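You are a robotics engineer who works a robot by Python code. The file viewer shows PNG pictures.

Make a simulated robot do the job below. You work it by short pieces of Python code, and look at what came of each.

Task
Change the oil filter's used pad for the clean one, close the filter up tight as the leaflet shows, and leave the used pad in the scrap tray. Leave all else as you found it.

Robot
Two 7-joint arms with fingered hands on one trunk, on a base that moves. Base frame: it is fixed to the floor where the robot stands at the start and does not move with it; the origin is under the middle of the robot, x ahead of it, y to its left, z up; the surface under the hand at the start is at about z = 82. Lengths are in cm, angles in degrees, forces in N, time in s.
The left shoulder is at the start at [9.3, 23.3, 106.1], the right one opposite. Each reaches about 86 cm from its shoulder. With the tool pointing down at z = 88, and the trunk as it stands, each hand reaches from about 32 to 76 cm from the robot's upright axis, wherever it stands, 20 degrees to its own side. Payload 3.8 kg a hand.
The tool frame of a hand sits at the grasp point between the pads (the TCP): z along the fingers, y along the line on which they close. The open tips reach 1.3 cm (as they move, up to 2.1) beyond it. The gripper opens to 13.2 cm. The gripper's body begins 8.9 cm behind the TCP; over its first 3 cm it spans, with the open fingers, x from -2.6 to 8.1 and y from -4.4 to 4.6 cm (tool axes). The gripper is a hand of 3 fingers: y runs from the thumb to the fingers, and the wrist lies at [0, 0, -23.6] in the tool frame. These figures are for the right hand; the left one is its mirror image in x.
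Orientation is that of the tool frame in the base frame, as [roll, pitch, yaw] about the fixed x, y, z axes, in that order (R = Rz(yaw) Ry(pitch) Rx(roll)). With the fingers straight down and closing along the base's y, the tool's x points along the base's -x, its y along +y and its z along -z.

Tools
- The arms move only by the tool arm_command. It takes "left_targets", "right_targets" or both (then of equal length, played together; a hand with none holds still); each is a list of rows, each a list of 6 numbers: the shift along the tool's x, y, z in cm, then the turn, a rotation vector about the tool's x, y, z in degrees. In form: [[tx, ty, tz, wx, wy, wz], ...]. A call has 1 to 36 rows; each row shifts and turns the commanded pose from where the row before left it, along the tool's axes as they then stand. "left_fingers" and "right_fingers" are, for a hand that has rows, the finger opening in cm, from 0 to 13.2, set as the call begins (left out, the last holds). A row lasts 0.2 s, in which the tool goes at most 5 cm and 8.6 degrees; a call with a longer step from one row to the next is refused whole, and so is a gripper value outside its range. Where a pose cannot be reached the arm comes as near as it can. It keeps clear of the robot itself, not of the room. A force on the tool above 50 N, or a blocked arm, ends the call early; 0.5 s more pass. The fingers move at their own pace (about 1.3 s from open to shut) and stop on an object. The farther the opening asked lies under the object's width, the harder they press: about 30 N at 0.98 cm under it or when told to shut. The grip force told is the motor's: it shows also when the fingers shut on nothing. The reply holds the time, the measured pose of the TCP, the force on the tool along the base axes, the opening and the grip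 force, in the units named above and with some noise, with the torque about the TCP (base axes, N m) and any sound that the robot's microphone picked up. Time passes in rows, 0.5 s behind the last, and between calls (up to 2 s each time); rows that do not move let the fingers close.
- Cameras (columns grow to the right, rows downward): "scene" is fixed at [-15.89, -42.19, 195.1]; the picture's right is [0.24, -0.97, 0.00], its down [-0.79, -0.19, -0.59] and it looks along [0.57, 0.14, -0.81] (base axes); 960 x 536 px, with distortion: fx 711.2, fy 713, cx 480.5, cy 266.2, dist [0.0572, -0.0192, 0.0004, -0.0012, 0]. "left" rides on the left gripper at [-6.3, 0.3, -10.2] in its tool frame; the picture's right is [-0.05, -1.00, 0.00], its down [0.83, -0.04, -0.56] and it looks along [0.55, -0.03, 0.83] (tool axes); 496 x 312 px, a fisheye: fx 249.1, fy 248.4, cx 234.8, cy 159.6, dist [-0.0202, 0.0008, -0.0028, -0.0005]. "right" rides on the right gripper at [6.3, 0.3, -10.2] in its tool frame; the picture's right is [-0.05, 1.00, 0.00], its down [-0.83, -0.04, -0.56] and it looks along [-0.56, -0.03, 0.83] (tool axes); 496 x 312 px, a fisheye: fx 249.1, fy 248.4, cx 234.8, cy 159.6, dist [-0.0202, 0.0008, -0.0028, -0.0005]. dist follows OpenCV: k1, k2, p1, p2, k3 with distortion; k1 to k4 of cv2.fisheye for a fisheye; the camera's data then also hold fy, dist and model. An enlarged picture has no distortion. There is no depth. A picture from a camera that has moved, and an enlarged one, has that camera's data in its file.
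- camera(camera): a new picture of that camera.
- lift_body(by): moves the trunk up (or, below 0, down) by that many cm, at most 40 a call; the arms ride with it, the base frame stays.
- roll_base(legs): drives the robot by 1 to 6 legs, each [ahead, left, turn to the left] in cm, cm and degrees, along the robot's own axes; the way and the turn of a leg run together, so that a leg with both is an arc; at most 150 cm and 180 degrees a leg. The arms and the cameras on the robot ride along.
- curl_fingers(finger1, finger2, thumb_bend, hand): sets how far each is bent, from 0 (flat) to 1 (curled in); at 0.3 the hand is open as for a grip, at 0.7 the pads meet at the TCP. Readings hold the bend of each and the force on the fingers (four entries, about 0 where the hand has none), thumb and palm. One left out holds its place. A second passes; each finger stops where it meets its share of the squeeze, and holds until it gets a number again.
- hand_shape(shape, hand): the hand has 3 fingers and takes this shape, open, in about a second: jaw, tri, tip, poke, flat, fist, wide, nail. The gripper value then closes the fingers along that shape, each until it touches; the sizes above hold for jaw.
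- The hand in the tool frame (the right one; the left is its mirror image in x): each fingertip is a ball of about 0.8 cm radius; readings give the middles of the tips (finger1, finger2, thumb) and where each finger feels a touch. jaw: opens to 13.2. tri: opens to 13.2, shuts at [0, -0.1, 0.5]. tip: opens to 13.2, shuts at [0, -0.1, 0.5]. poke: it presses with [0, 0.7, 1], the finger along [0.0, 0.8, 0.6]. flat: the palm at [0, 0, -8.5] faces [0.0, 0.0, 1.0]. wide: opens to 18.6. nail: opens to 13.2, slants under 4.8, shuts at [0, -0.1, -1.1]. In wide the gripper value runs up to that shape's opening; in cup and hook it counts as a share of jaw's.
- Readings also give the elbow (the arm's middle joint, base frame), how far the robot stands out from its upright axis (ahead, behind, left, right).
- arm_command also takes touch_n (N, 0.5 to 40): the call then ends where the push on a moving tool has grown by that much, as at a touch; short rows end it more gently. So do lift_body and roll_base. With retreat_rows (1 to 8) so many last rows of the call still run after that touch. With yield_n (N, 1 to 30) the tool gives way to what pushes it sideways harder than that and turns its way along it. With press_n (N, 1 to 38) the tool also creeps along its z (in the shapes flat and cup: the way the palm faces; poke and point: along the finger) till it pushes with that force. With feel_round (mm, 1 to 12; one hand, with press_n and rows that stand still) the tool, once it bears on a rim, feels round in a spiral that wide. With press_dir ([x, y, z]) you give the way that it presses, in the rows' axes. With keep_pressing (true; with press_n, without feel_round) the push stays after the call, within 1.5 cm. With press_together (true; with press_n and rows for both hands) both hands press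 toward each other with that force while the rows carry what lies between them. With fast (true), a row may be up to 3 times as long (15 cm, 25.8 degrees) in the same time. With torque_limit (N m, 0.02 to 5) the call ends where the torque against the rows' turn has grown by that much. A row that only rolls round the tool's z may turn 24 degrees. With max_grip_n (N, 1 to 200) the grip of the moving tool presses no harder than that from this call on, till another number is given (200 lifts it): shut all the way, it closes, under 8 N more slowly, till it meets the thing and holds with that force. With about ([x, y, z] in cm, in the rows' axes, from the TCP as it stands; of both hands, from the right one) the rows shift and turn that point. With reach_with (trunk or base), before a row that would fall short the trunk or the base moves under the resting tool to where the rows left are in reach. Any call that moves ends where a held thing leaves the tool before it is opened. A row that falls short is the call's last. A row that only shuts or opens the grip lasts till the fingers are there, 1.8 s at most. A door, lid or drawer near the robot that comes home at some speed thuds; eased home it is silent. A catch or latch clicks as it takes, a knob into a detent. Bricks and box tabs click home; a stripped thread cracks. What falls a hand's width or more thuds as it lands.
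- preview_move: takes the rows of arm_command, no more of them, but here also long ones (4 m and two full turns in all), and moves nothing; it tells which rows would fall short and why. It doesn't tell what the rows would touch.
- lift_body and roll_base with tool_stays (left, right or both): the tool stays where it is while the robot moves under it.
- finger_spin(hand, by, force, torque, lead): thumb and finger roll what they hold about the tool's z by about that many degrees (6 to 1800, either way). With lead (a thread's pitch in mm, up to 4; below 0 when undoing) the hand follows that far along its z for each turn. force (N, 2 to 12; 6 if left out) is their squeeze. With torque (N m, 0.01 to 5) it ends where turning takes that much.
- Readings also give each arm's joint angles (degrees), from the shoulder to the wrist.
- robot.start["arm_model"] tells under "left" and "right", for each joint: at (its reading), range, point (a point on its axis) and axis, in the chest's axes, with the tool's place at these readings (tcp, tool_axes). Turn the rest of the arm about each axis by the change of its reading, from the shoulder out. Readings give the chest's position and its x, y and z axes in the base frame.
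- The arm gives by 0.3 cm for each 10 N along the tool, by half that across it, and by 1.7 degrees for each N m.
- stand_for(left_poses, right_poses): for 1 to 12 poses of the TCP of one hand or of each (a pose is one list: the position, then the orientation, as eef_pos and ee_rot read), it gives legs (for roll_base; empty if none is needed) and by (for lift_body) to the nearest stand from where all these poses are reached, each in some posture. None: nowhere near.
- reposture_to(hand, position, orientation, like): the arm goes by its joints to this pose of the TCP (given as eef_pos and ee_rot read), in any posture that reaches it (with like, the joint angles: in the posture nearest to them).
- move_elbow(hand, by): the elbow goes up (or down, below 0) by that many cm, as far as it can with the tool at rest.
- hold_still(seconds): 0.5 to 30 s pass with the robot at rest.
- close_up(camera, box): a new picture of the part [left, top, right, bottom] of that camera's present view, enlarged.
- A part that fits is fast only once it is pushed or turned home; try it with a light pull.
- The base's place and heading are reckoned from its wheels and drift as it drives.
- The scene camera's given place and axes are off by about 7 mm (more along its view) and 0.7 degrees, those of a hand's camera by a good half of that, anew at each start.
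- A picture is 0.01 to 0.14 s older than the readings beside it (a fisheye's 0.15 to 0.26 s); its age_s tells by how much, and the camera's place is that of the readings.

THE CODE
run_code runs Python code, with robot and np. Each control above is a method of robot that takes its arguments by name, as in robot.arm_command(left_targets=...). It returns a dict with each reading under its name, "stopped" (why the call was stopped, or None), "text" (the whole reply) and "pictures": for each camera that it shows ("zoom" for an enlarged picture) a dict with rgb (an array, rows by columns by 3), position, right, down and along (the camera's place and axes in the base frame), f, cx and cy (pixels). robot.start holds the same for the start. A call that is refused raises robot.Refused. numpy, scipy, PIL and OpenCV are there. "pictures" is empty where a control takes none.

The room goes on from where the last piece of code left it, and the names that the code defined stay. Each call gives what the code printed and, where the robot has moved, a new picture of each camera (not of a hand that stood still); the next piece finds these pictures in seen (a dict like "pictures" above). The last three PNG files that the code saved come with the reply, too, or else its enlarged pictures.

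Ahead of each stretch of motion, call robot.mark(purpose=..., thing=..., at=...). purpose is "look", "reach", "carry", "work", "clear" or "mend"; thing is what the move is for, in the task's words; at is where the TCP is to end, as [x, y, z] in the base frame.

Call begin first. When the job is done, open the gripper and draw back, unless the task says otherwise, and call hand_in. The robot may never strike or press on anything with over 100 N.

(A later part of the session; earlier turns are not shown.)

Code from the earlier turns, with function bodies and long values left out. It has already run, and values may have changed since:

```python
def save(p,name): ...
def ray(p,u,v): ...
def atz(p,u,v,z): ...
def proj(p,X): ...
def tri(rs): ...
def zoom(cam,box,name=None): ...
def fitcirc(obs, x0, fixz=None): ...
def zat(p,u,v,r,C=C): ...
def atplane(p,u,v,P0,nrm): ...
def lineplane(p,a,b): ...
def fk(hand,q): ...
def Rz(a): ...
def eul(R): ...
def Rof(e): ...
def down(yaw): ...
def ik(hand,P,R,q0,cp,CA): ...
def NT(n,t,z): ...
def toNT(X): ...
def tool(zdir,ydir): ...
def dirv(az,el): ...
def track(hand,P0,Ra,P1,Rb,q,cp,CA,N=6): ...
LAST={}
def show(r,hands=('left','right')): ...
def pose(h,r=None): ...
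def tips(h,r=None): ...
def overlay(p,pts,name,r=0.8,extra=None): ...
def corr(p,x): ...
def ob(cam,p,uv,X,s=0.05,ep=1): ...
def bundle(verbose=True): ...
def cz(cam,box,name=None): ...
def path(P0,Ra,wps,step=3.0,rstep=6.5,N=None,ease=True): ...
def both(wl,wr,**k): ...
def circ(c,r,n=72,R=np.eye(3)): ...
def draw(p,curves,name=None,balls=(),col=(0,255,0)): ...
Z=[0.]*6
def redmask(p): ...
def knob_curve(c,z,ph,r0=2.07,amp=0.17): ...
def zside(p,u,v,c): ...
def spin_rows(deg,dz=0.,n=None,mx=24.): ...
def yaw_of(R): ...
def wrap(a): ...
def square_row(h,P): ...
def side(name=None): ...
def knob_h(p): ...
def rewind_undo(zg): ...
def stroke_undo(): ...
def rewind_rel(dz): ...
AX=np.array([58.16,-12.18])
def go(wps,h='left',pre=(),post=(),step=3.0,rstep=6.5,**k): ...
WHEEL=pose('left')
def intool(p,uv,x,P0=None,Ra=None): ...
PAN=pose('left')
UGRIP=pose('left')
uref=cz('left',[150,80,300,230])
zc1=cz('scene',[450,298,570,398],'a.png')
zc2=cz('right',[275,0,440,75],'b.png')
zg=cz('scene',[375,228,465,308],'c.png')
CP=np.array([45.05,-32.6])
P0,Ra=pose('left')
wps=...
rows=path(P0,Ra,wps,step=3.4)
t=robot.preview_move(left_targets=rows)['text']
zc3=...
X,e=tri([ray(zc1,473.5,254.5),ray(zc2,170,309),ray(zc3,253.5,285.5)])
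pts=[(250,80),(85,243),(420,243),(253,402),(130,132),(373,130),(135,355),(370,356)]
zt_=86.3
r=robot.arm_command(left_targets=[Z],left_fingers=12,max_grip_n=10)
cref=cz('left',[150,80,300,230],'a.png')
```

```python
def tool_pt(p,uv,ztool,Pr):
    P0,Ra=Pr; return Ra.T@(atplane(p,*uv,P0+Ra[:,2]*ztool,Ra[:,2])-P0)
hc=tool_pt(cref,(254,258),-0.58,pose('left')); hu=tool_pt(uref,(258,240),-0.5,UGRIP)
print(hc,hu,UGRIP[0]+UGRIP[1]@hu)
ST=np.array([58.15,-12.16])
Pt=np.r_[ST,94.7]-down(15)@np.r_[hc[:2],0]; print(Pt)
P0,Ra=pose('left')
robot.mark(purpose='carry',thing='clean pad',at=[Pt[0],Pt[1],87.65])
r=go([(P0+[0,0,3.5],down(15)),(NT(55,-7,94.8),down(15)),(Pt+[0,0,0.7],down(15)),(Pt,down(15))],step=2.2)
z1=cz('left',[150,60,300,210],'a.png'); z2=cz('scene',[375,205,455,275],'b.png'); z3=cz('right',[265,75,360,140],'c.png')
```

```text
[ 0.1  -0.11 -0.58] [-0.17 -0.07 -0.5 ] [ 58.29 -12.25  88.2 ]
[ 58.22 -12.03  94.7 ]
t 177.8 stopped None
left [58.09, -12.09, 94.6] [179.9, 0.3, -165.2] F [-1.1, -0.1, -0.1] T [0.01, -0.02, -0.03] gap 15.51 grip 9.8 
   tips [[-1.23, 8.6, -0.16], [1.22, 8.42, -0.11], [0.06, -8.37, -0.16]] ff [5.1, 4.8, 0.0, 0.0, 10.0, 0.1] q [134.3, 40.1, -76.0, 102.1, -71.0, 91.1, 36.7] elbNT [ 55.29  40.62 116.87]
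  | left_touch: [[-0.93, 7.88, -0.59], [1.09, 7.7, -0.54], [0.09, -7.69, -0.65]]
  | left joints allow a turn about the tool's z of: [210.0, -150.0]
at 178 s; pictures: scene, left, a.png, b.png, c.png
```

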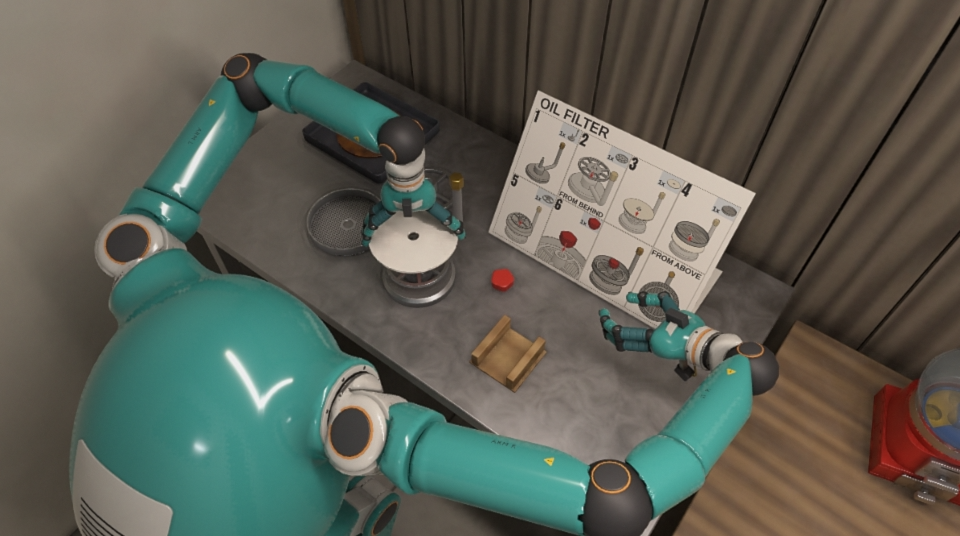

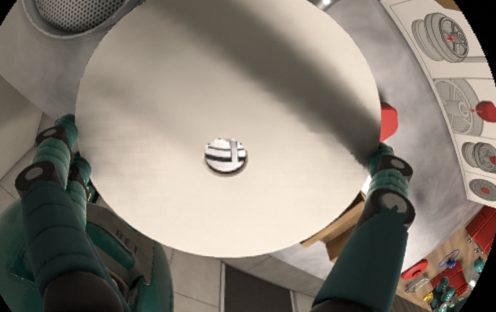

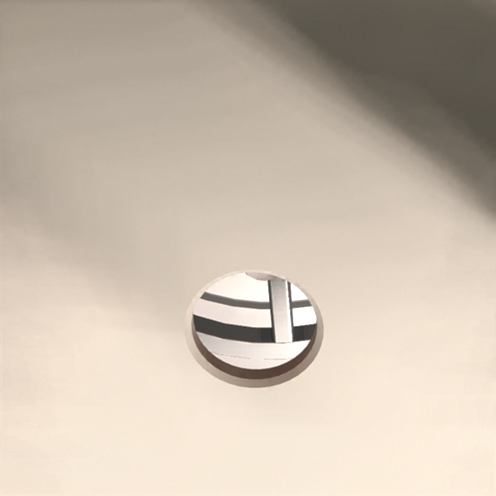

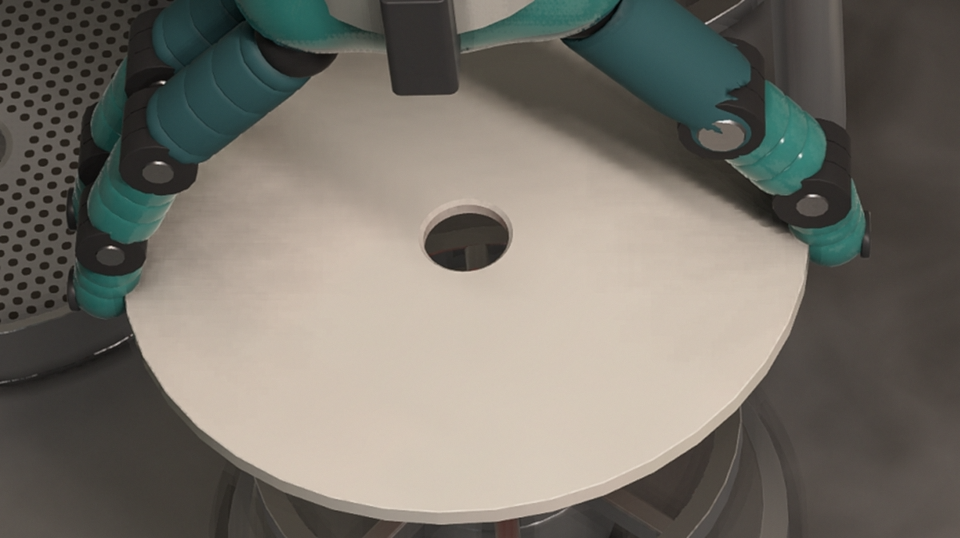

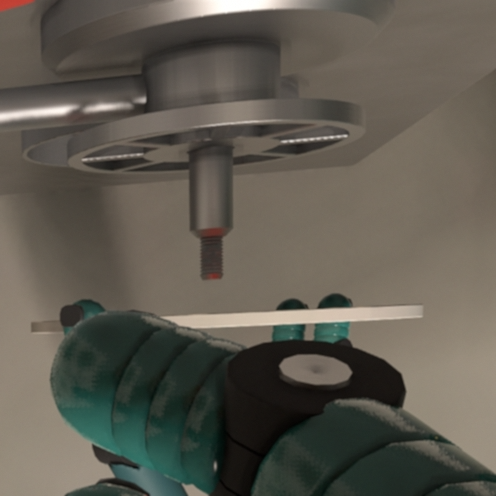

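```python
print(tri([ray(z2,467,235),ray(z1,254,328)]),atz(z2,467,235,95.2),atz(z1,254,328,95.2))
print('side ends',zside(z3,31,327,AX),zside(z3,424,311,AX),'stud',zside(z3,211,279,AX))
o,d1=ray(z3,31,327);_,d2=ray(z3,424,311);_,ds=ray(z3,211,279)
az=lambda d:np.degrees(np.arctan2(d[1],d[0]))
print(az(d1),az(d2),(az(d1)+az(d2))/2,az(ds),np.radians((az(d1)+az(d2))/2-az(ds))*np.linalg.norm(o[:2]-AX))
```

```text
(array([ 57.95, -12.06,  95.2 ]), [0.04838143584509627, 0.048381435845100525]) [ 57.96 -12.1   95.2 ] [ 57.93 -12.01  95.2 ]
side ends [ 65.24 -15.91  94.94] [ 50.29 -10.88  95.21] stud [ 58.4  -12.26  93.34]
62.21186731239415 80.59953954068583 71.40570342653999 71.13203201530726 0.23894560203611218
at 178 s; pictures: none, as the robot has not moved
```

```python
P0,Ra=pose('left')
d=Ra.T@np.array([0.2,-0.09,0])
rows=[[d[0]/2,d[1]/2,0.3,0,0,0]]*2+[[0,0,0.4,0,0,0]]*14+[[0,0,0.15,0,0,0]]*9
r=robot.arm_command(left_targets=rows,touch_n=3); show(r,('left',))
z1=cz('left',[150,80,300,230],'a.png'); z2=cz('scene',[355,215,475,305],'b.png'); z3=cz('right',[265,62,360,130],'c.png')
```

```text
t 183.0 stopped stopped in row 23 (left hand): the force on the tool changed by as much as was asked; the commanded pose now lies on the row's line, as far along as the tool got
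left [58.48, -12.24, 87.79] [179.9, 0.3, -165.2] F [1.0, -0.2, 1.6] T [0.06, -0.03, 0.01] gap 15.5 grip 9.9 
   tips [[-1.23, 8.6, -0.16], [1.22, 8.42, -0.11], [0.06, -8.37, -0.16]] ff [4.9, 5.0, 0.0, 0.1, 9.8, 0.0] q [129.1, 38.7, -80.9, 105.0, -77.5, 85.0, 38.3] elbNT [ 55.96  40.96 113.57]
  | left_touch: [[-0.97, 8.06, -0.47], [1.15, 7.71, -0.5], [0.13, -7.67, -0.54]]
  | left joints allow a turn about the tool's z of: [210.0, -160.0]
  | stopped in row 23 (left hand): the force on the tool changed by as much as was asked; the commanded pose now lies on the row's line, as far along as the tool got
at 183 s; pictures: scene, left, a.png, b.png, c.png
```

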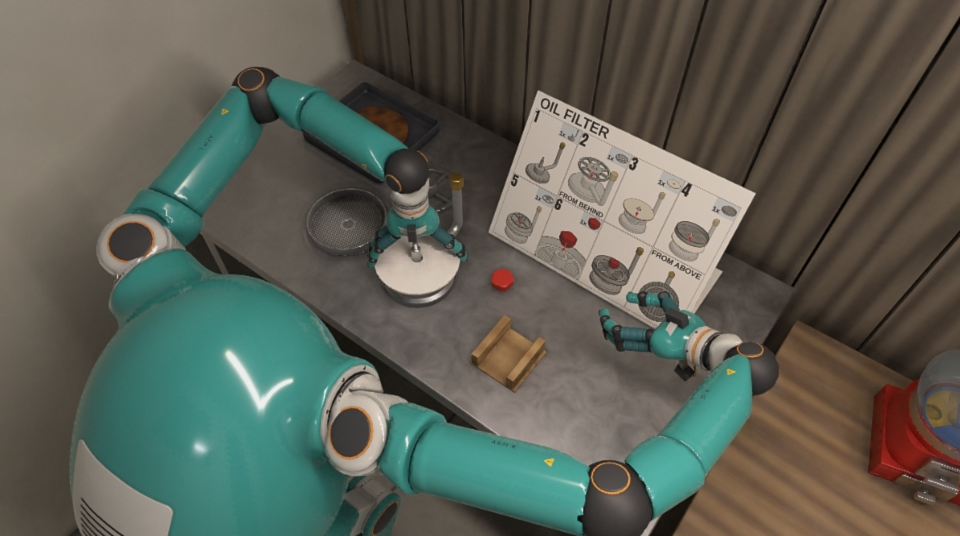

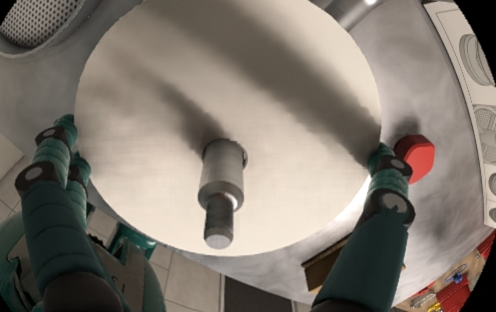

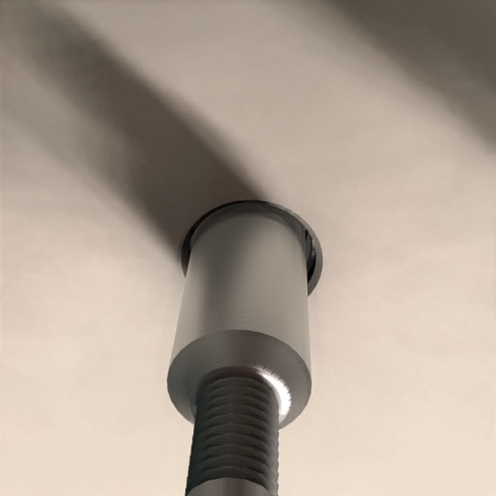

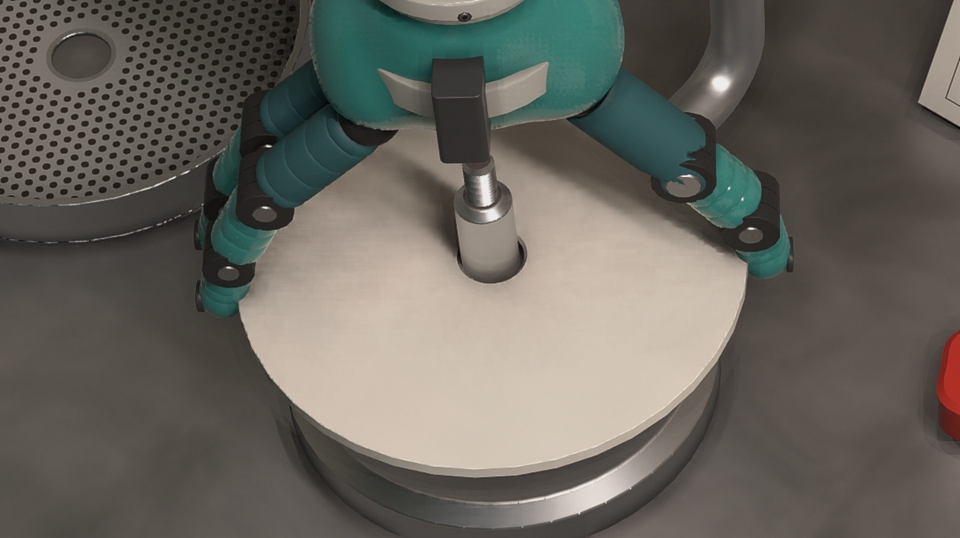

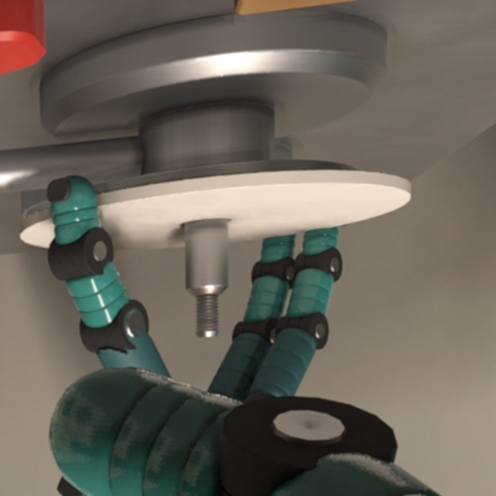

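```python
print('pan hole',atz(z2,81,55,82.15),'expected',PAN[0])
P0,Ra=pose('left')
robot.mark(purpose='reach',thing='perforated pan',at=list(PAN[0]))
r=go([(P0+[0,0,3.7],down(15)),(NT(59.4,24,92),down(15)),(PAN[0]+[0,-0.2,5],down(15)),(PAN[0]+[0,0,0.02],down(15))],pre=[Z,Z],step=2.5,left_fingers=17.6)
z1=cz('left',[150,80,300,230],'a.png'); z2=cz('scene',[290,170,410,270],'b.png')
```

```text
pan hole [67.41  5.64 82.15] expected [67.44  5.73 83.25]
t 187.5 stopped None
left [67.14, 5.91, 83.07] [-179.9, -0.1, -164.8] F [-0.8, -0.7, -0.8] T [0.03, -0.01, -0.02] gap 17.68 grip 0.0 
   tips [[-1.19, 9.56, -0.9], [1.22, 9.64, -0.89], [0.0, -9.67, -1.1]] ff [0.0, 0.0, 0.0, 0.0, 0.0, 0.0] q [115.9, 72.1, -81.5, 122.0, -83.5, 81.7, 20.5] elbNT [ 48.39  58.1  110.41]
  | left joints allow a turn about the tool's z of: [190.0, -150.0]
at 187 s; pictures: scene, left, a.png, b.png
```

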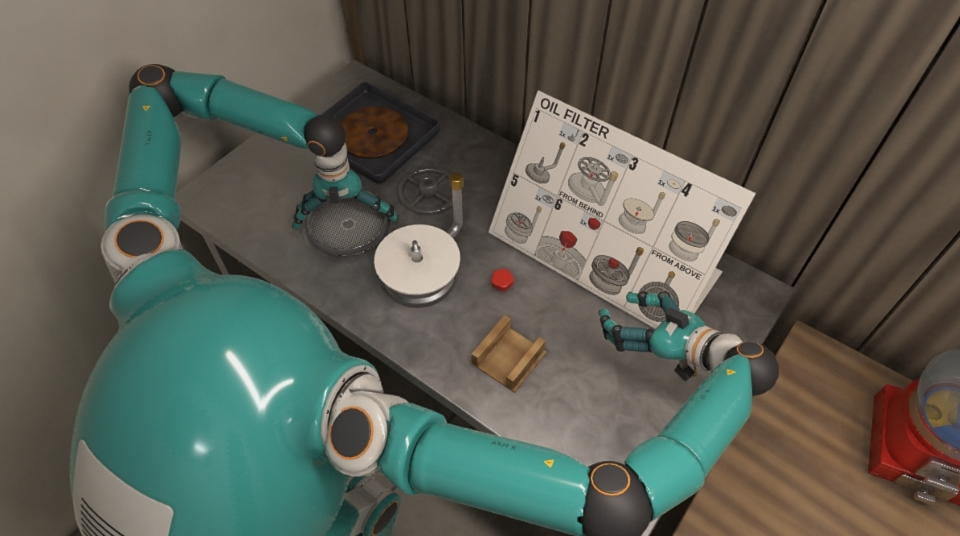

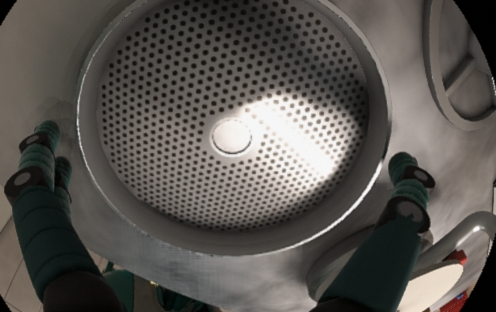

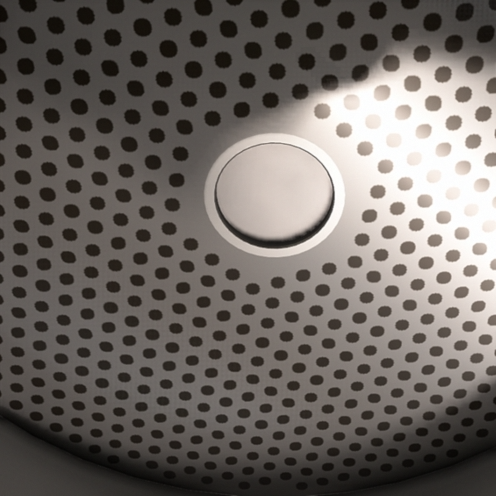

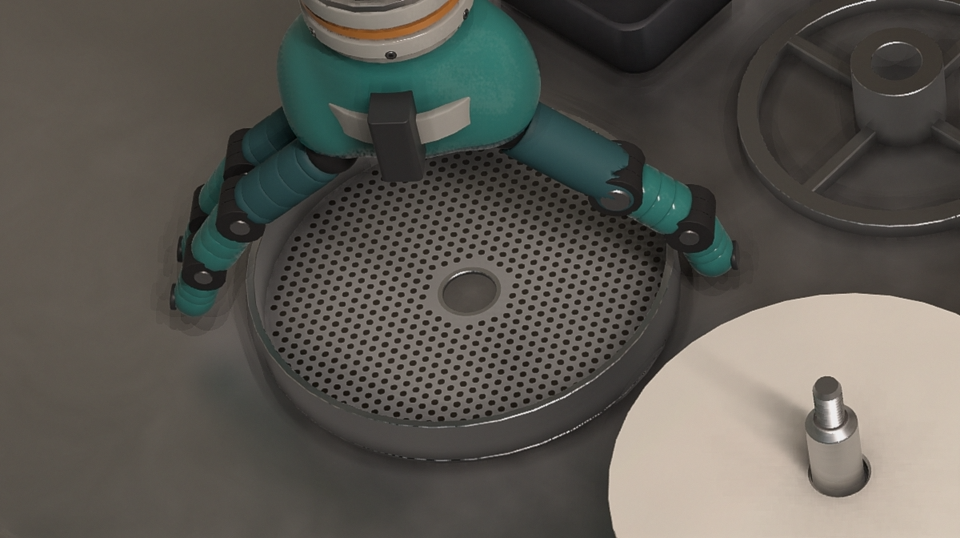

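```python
P0,Ra=pose('left'); d=Ra.T@np.array([0.18,-0.2,0.15])
r=robot.arm_command(left_targets=[[*map(float,d),0,0,0]]+[Z]*4,left_fingers=12,max_grip_n=16); show(r,('left',))
z1=cz('left',[150,80,300,230],'a.png')
if LAST['left_gripper_force']>12 and 15<LAST['left_finger_gap']<16.2:
    P0,Ra=pose('left')
    robot.mark(purpose='carry',thing='perforated pan',at=[*ST,89.45])
    r=go([(P0+[0,0,5],down(15)),(NT(59.6,28,94.5),down(15)),(NT(58.6,18,96.3),down(15)),([58.12,-12.17,95.8],down(15))],step=2.2)
    z1=cz('left',[150,60,300,210],'a.png'); z2=cz('scene',[375,205,455,275],'b.png'); z3=cz('right',[265,75,360,140],'c.png')
```

```text
t 188.8 stopped None
left [67.48, 5.58, 83.36] [-179.6, -0.1, -164.7] F [-0.4, -1.1, 3.2] T [-0.14, -0.03, 0.0] gap 15.45 grip 16.0 
   tips [[-1.15, 8.45, -0.1], [1.16, 8.55, -0.02], [-0.02, -8.77, -0.35]] ff [7.2, 6.7, 0.0, 0.0, 15.7, 0.0] q [116.1, 71.9, -81.1, 121.4, -83.3, 81.7, 20.1] elbNT [ 48.23  58.2  110.35]
  | left_mean force: [-0.35, -0.57, 2.8]
  | left_touch: [[-1.14, 7.62, -0.83], [1.0, 7.75, -0.82], [-0.06, -7.99, -0.7]]
  | right_mean force: [-0.06, 0.36, 0.26]
  | left joints allow a turn about the tool's z of: [190.0, -150.0]
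t 192.4 stopped None
left [58.04, -12.05, 95.53] [179.6, -0.1, -165.2] F [0.1, -1.1, -0.9] T [0.01, -0.01, 0.0] gap 15.37 grip 15.9 
   tips [[-1.15, 8.45, -0.1], [1.16, 8.55, -0.02], [-0.02, -8.77, -0.35]] ff [7.5, 8.1, 0.0, 0.1, 15.3, 0.0] q [135.9, 40.0, -76.1, 100.9, -69.1, 91.7, 36.1] elbNT [ 55.05  40.26 117.07]
  | left_touch: [[-1.08, 7.74, -0.75], [1.06, 7.78, -0.85], [-0.11, -8.01, -0.6]]
  | left joints allow a turn about the tool's z of: [210.0, -150.0]
at 192 s; pictures: scene, left, a.png, b.png, c.png
```

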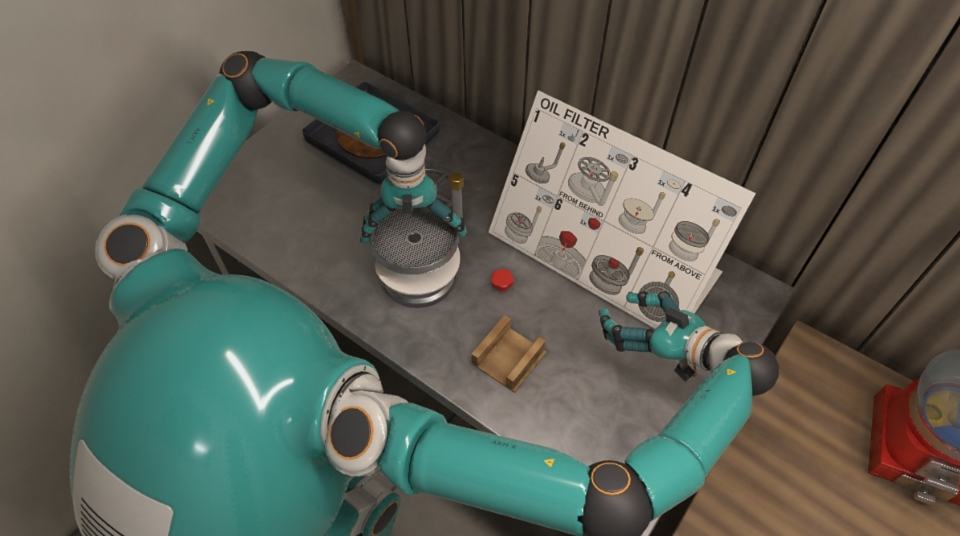

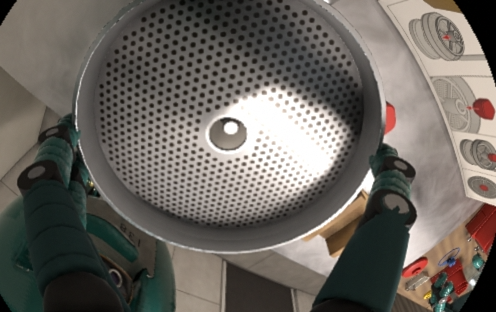

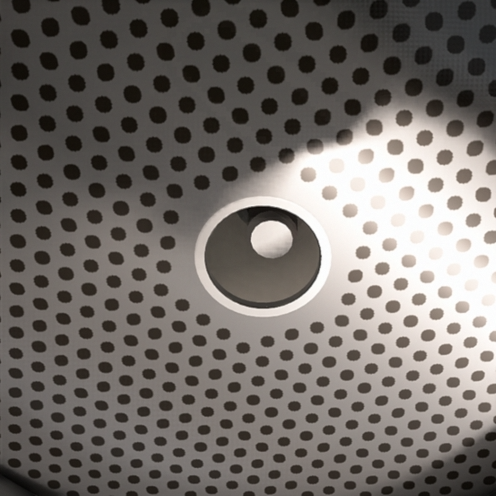

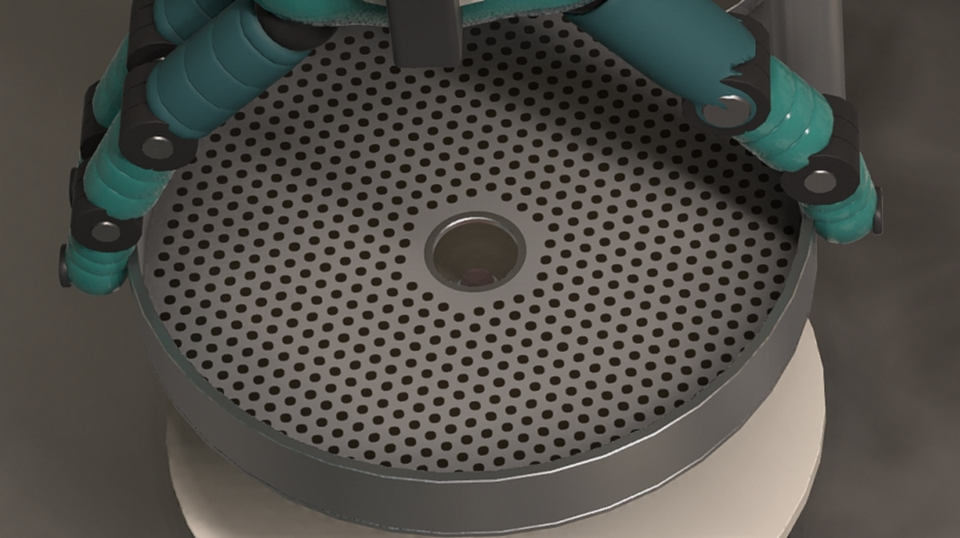

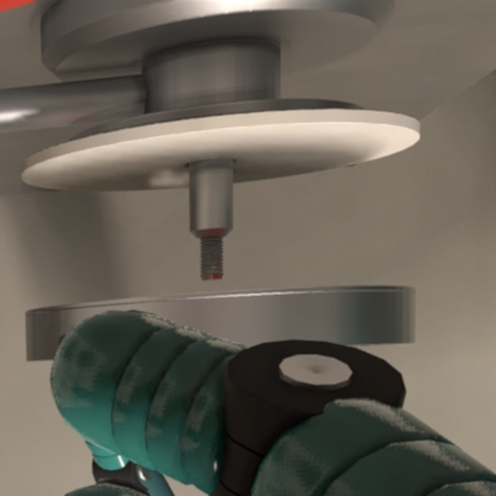

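```python
H,e=tri([ray(z2,475,251.5),ray(z1,263,256)]); s=atz(z1,271.5,239,93.1); print(H,e,s)
off=np.r_[(0.5*(s[:2]+ST)-H[:2]),0]; print(off)
P0,Ra=pose('left'); d=Ra.T@off
if np.linalg.norm(off)<0.5:
    rows=[[d[0]/2,d[1]/2,0.3,0,0,0]]*2+[[0,0,0.4,0,0,0]]*12+[[0,0,0.15,0,0,0]]*9
    r=robot.arm_command(left_targets=rows,touch_n=3.5); show(r,('left',))
    z2=cz('scene',[355,215,475,305],'b.png'); z3=cz('right',[265,62,360,130],'c.png')
```

```text
[ 58.18 -12.18  94.34] [0.018201771074157515, 0.018201771074162782] [ 57.94 -12.41  93.1 ]
[-0.13 -0.1   0.  ]
t 196.8 stopped stopped in row 20 (left hand): the force on the tool changed by as much as was asked; the commanded pose now lies on the row's line, as far along as the tool got
left [57.88, -12.28, 89.91] [179.8, -0.1, -165.3] F [0.0, 0.5, -0.4] T [-0.04, 0.01, 0.02] gap 15.56 grip 16.1 
   tips [[-1.26, 8.41, -0.22], [1.25, 8.6, -0.21], [0.04, -8.58, -0.17]] ff [7.6, 8.2, 0.1, 0.0, 15.4, 0.0] q [131.5, 39.1, -80.1, 104.3, -74.5, 86.0, 37.9] elbNT [ 55.78  40.53 114.64]
  | left_touch: [[-1.14, 7.79, -0.76], [1.01, 7.97, -0.77], [-0.03, -7.87, -0.55]]
  | left joints allow a turn about the tool's z of: [210.0, -160.0]
  | stopped in row 20 (left hand): the force on the tool changed by as much as was asked; the commanded pose now lies on the row's line, as far along as the tool got
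at 197 s; pictures: scene, left, b.png, c.png
```

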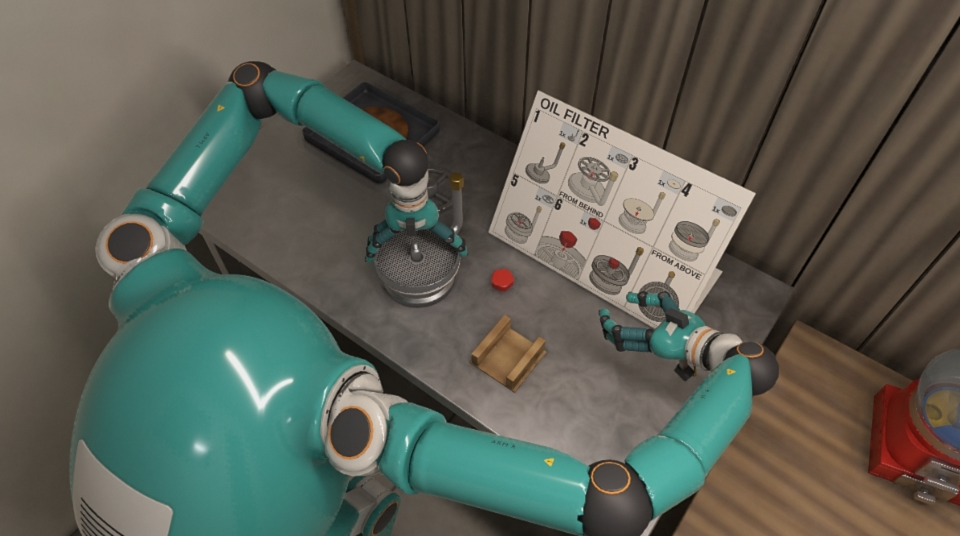

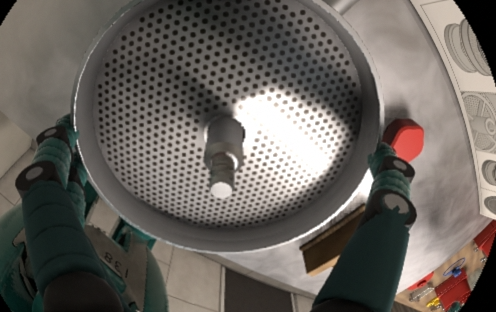

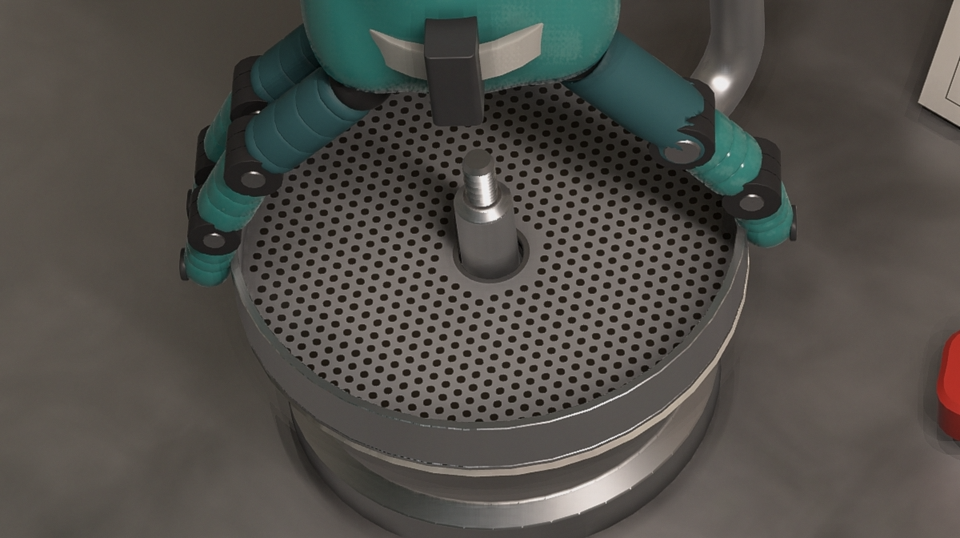

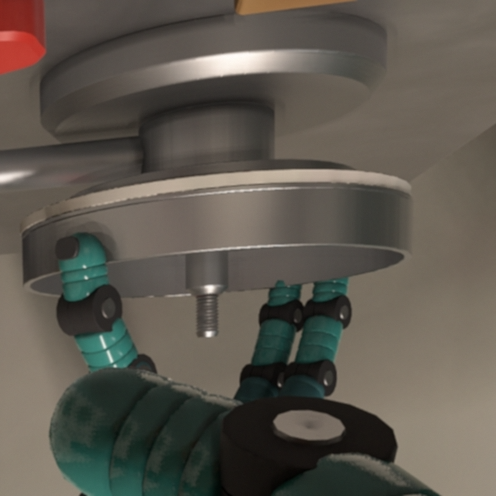

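```python
zw1=cz('scene',[390,160,470,220]); save(zw1,'c.png')
P0,Ra=pose('left')
robot.mark(purpose='clear',thing='perforated pan',at=[P0[0],P0[1],95.5])
r=go([(P0+[0,0,5.6],down(15))],pre=[Z,Z],step=2.5,left_fingers=17.6)
robot.mark(purpose='reach',thing='clamping wheel',at=list(WHEEL[0]))
W=WHEEL[0]
r=go([(NT(60.5,17,97),down(12)),(NT(69,23,95),down(5)),(W+[0,0,3.6],down(0))],step=2.6,left_fingers=5.4)
z1=cz('left',[130,10,330,200]); z2=cz('scene',[380,130,480,220])
cv=[circ([W[0],W[1],85.0],1.8)]
draw(z1,cv,'a.png',tips('left')); draw(z2,cv,'b.png',tips('left'));
```

```text
t 199.5 stopped None
left [57.9, -12.19, 95.23] [179.7, -0.1, -164.7] F [1.0, 0.3, 0.7] T [-0.05, -0.01, -0.01] gap 17.54 grip 0.0 
   tips [[-1.16, 9.58, -0.91], [1.16, 9.59, -0.92], [0.01, -9.69, -1.08]] ff [0.0, 0.1, 0.0, 0.0, 0.0, 0.0] q [135.8, 39.8, -76.5, 101.1, -69.3, 91.2, 36.7] elbNT [ 55.09  40.41 117.54]
  | left joints allow a turn about the tool's z of: [210.0, -150.0]
t 202.5 stopped None
left [80.0, -8.14, 88.34] [-179.9, 0.1, 179.8] F [0.7, -0.1, 0.5] T [0.01, -0.01, -0.02] gap 5.37 grip 0.1 
   tips [[-1.17, 3.46, 0.46], [1.19, 3.38, 0.5], [0.02, -3.58, 0.36]] ff [0.0, 0.2, 0.0, 0.1, 0.0, 0.0] q [122.9, 44.1, -79.4, 70.6, -81.0, 91.3, -16.6] elbNT [ 56.12  44.73 110.62]
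  | left joints allow a turn about the tool's z of: [150.0, -190.0]
at 202 s; pictures: scene, left, c.png, a.png, b.png
```

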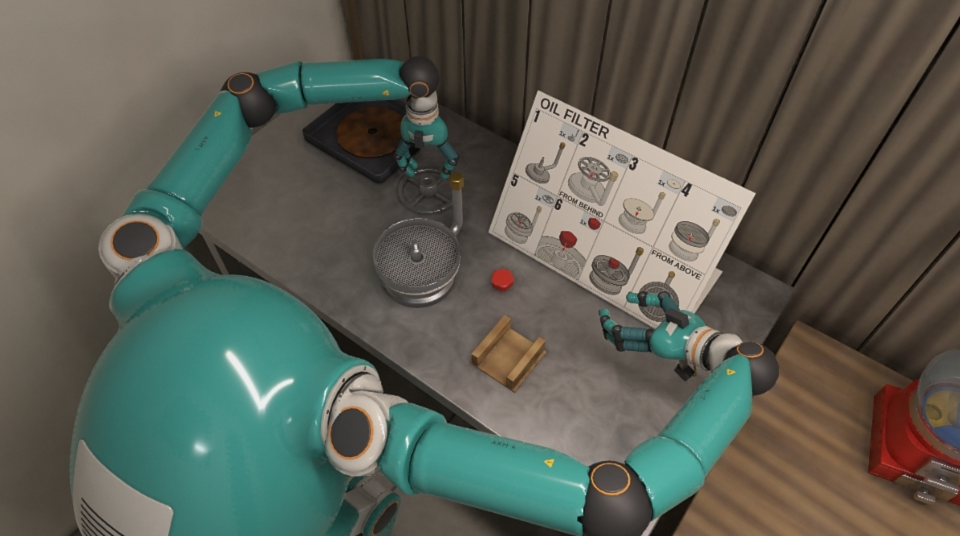

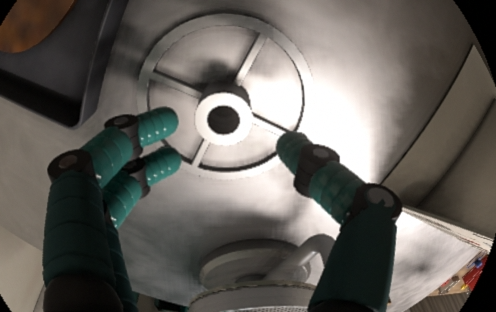

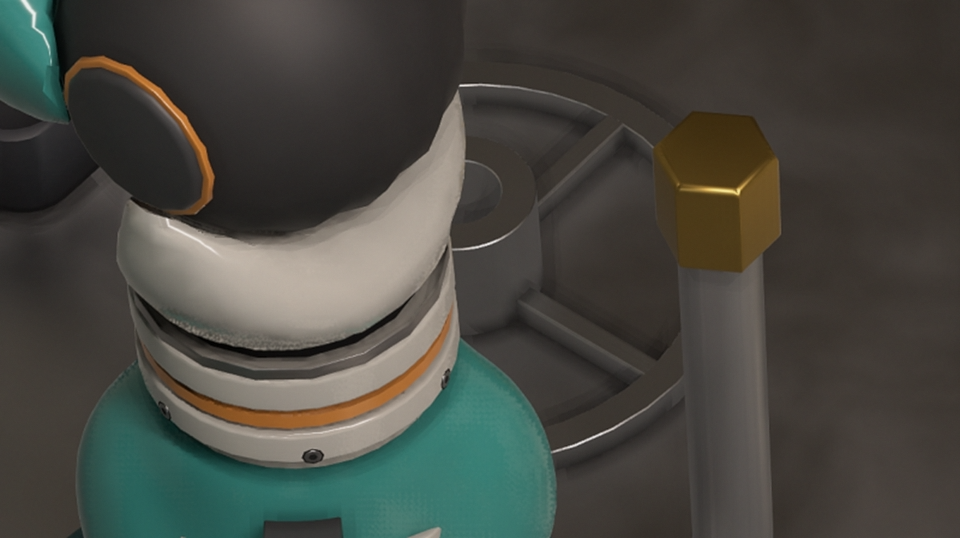

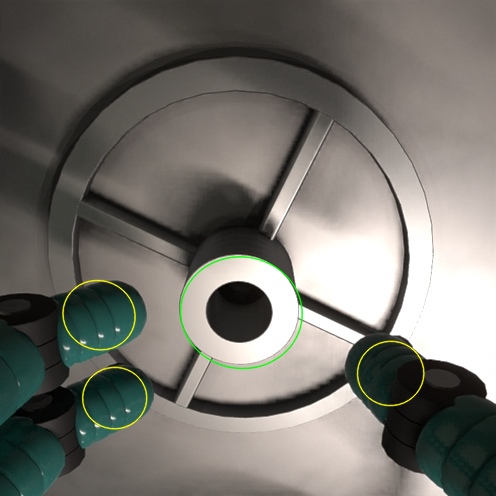

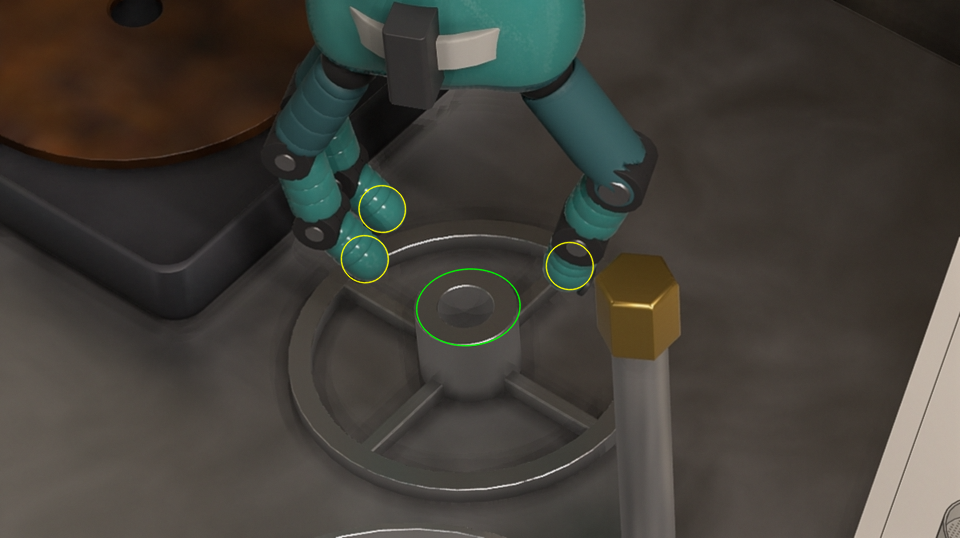

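```python
r=go([([79.96,-7.88,84.42],down(0))],step=1.7)
r=robot.arm_command(left_targets=[Z],left_fingers=0,max_grip_n=15); show(r,('left',))
z0=cz('left',[150,60,300,200],'c.png')
if LAST['left_gripper_force']>12 and 2.2<LAST['left_finger_gap']<3.3:
    P0,Ra=pose('left')
    robot.mark(purpose='carry',thing='clamping wheel',at=[*ST,90.8])
    r=go([(P0+[0,0,4],down(0)),(NT(72,24,95.5),down(0)),(NT(61.5,20,97.5),down(0)),([58.17,-12.2,96.9],down(0))],step=2.5)
    z1=cz('left',[150,60,300,210],'a.png'); z2=cz('scene',[375,200,455,275],'b.png'); z3=cz('right',[265,75,360,140],'c.png')
```

```text
t 203.7 stopped None
left [79.93, -7.75, 84.32] [-179.9, 0.2, 179.9] F [-0.2, -0.9, -0.1] T [0.01, 0.0, -0.03] gap 5.43 grip 0.2 
   tips [[-1.17, 3.46, 0.46], [1.19, 3.38, 0.5], [0.02, -3.58, 0.36]] ff [0.0, 0.1, 0.0, 0.1, 0.1, 0.0] q [119.4, 44.1, -80.4, 72.3, -83.1, 87.7, -15.8] elbNT [ 56.09  44.97 108.74]
  | left joints allow a turn about the tool's z of: [150.0, -190.0]
t 205.4 stopped None
left [79.95, -7.73, 84.34] [-179.9, 0.2, 179.9] F [0.9, 0.8, -0.3] T [0.0, -0.01, 0.01] gap 2.99 grip 6.4 
   tips [[-1.24, 2.14, 0.48], [1.16, 2.44, 0.51], [-0.03, -2.42, 0.41]] ff [1.0, 0.4, 0.0, 0.1, 0.9, 0.0] q [119.4, 44.1, -80.4, 72.3, -83.2, 87.7, -15.9] elbNT [ 55.9   44.96 108.77]
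  | left_mean force: [0.07, 0.27, -0.07]
  | left_touch: [[-0.67, 1.7, 0.5], [0.75, 1.78, 0.41], [-0.04, -1.57, 0.37]]
  | right_mean force: [0.1, -0.09, 0.07]
  | left joints allow a turn about the tool's z of: [150.0, -190.0]
at 205 s; pictures: scene, left, c.png
```

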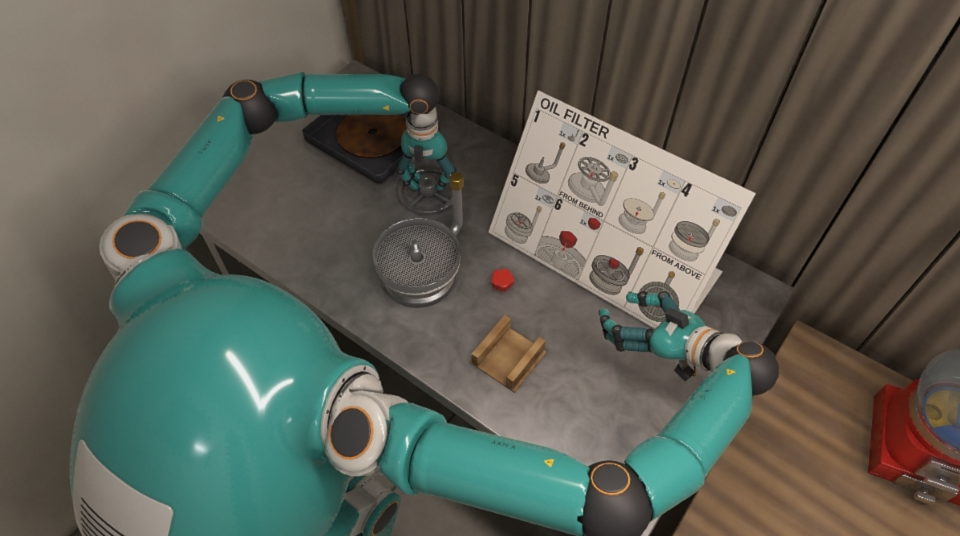

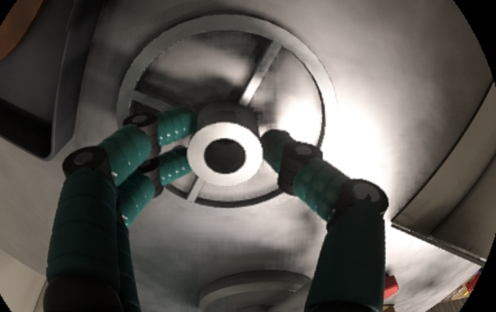

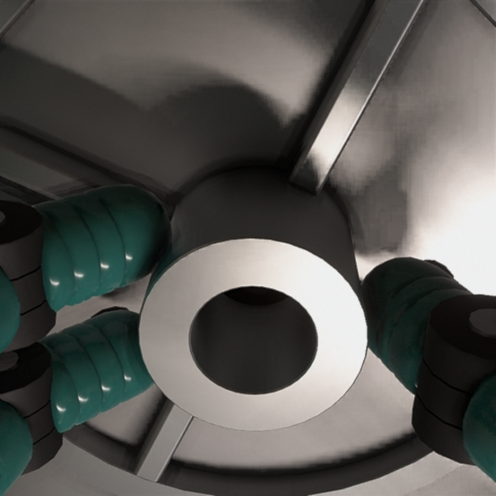

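```python
r=robot.arm_command(left_targets=[Z]); show(r,('left',))
if LAST['left_gripper_force']>12 and 2.2<LAST['left_finger_gap']<3.3:
    P0,Ra=pose('left')
    robot.mark(purpose='carry',thing='clamping wheel',at=[*ST,90.8])
    r=go([(P0+[0,0,4],down(0)),(NT(72,24,95.5),down(0)),(NT(61.5,20,97.5),down(0)),([58.17,-12.2,96.9],down(0))],step=2.5)
    z1=cz('left',[150,60,300,210],'a.png'); z2=cz('scene',[375,200,455,275],'b.png'); z3=cz('right',[265,75,360,140],'c.png')
```

```text
t 206.1 stopped None
left [79.94, -7.75, 84.3] [-179.9, 0.2, 179.9] F [0.3, 1.3, -1.0] T [0.01, -0.04, -0.02] gap 2.79 grip 10.5 
   tips [[-1.17, 2.08, 0.49], [1.21, 2.17, 0.5], [0.04, -2.24, 0.44]] ff [5.0, 5.2, 0.0, 0.0, 9.4, 0.0] q [119.4, 44.0, -80.4, 72.3, -83.2, 87.7, -15.9] elbNT [ 56.35  45.08 108.57]
  | left_mean force: [0.61, 0.35, 0.03]
  | left_touch: [[-0.63, 1.55, 0.45], [0.7, 1.76, 0.53], [0.05, -1.65, 0.37]]
  | right_mean force: [-0.15, -0.17, 0.04]
  | left joints allow a turn about the tool's z of: [150.0, -190.0]
at 206 s; pictures: scene
```

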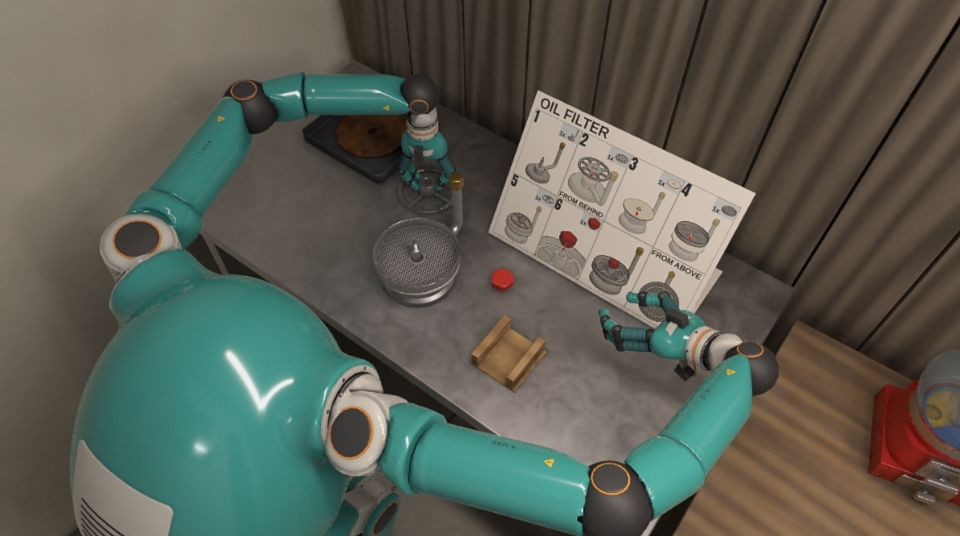

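```python
P0,Ra=pose('left')
robot.mark(purpose='carry',thing='clamping wheel',at=[*ST,90.8])
r=go([(P0+[0,0,4],down(0)),(NT(72,24,95.5),down(0)),(NT(61.5,20,97.7),down(0)),([58.17,-12.2,97.0],down(0))],step=2.4)
z1=cz('left',[150,60,300,210],'a.png'); z2=cz('scene',[375,200,455,275],'b.png'); z3=cz('right',[265,75,360,140],'c.png')
```

```text
t 209.9 stopped None
left [58.33, -12.35, 97.18] [-179.9, -0.1, -179.9] F [0.3, 0.3, -2.2] T [0.01, 0.01, -0.01] gap 2.72 grip 15.2 
   tips [[-1.17, 2.08, 0.49], [1.21, 2.1, 0.54], [0.04, -2.24, 0.44]] ff [6.8, 8.0, 0.1, 0.0, 12.9, 0.0] q [136.5, 40.0, -74.0, 99.3, -68.5, 93.9, 20.7] elbNT [ 54.5   40.32 117.8 ]
  | left_touch: [[-0.7, 1.59, 0.56], [0.85, 1.69, 0.5], [-0.01, -1.59, 0.42]]
  | left joints allow a turn about the tool's z of: [190.0, -170.0]
at 210 s; pictures: scene, left, a.png, b.png, c.png
```

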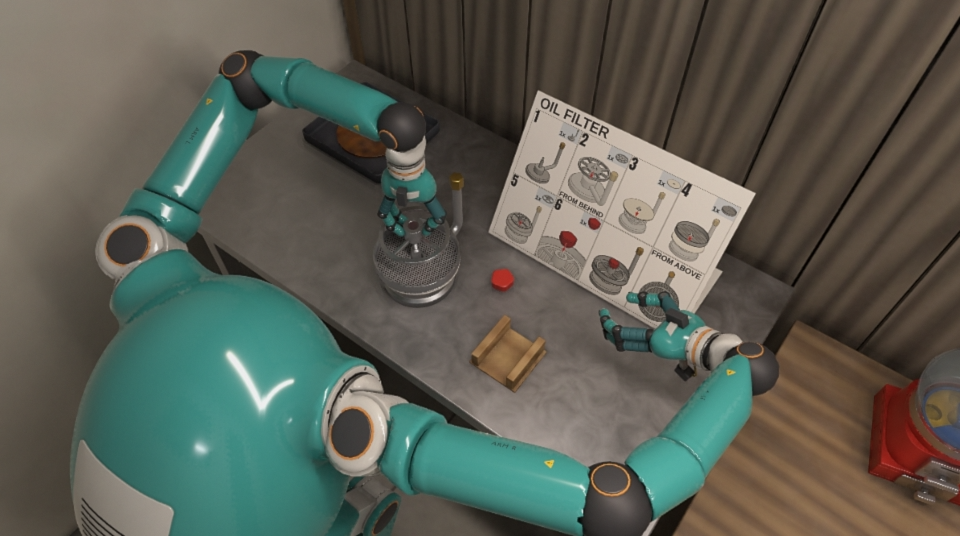

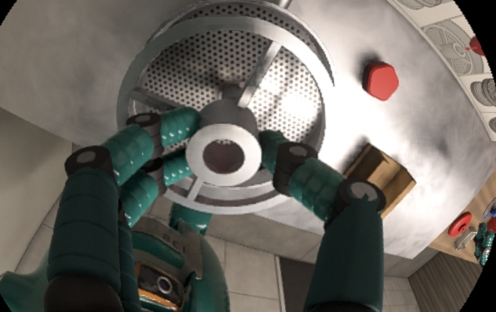

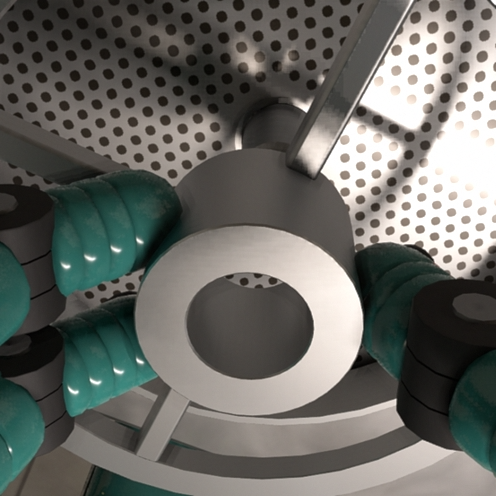

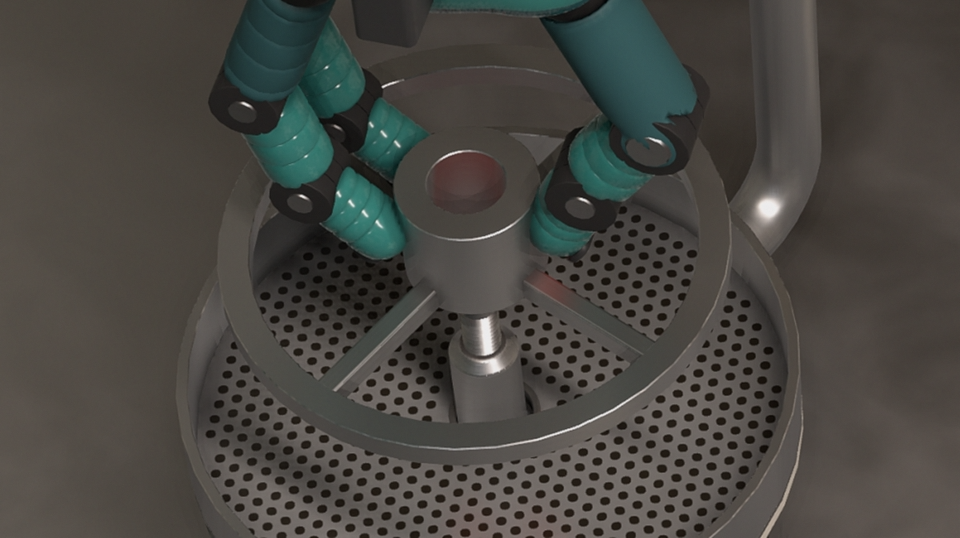

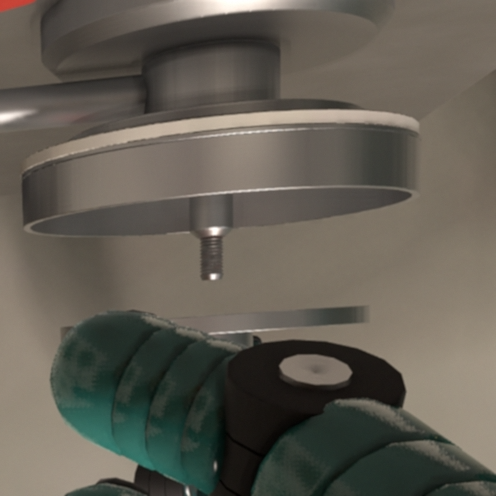

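```python
H,e=tri([ray(z2,466,182),ray(z1,250,325)]); print(H,e, 'spindle',atz(z2,485,350,91.0))
off=np.r_[ST-H[:2],0]; print(off)
P0,Ra=pose('left'); d=Ra.T@off
if np.linalg.norm(off)<0.5:
    rows=[[d[0]/2,d[1]/2,0.3,0,0,0]]*2+[[0,0,0.4,0,0,0]]*13+[[0,0,0.15,0,0,0]]*9
    r=robot.arm_command(left_targets=rows,touch_n=5); show(r,('left',))
    z2=cz('scene',[365,210,465,295],'b.png'); z3=cz('right',[265,62,360,130],'c.png'); z1=cz('left',[150,60,300,200],'a.png')
```

```text
[ 58.22 -12.29  97.82] [0.08354525679481761, 0.08354525679482087] spindle [ 58.19 -12.14  91.  ]
[-0.07  0.13  0.  ]
t 214.6 stopped stopped in row 21 (left hand): the force on the tool changed by as much as was asked; the commanded pose now lies on the row's line, as far along as the tool got
left [58.26, -12.26, 90.81] [-179.8, -0.1, -179.9] F [0.3, -0.9, -2.0] T [0.04, 0.0, 0.01] gap 2.73 grip 15.0 
   tips [[-1.17, 2.08, 0.49], [1.21, 2.1, 0.54], [0.04, -2.24, 0.44]] ff [6.8, 8.8, 0.1, 0.0, 13.4, 0.0] q [130.2, 39.2, -77.8, 103.9, -75.1, 87.9, 22.9] elbNT [ 56.    40.82 114.86]
  | left_touch: [[-0.68, 1.59, 0.45], [0.84, 1.7, 0.51], [0.02, -1.57, 0.4]]
  | left joints allow a turn about the tool's z of: [190.0, -170.0]
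  | stopped in row 21 (left hand): the force on the tool changed by as much as was asked; the commanded pose now lies on the row's line, as far along as the tool got
at 215 s; pictures: scene, left, b.png, c.png, a.png
```

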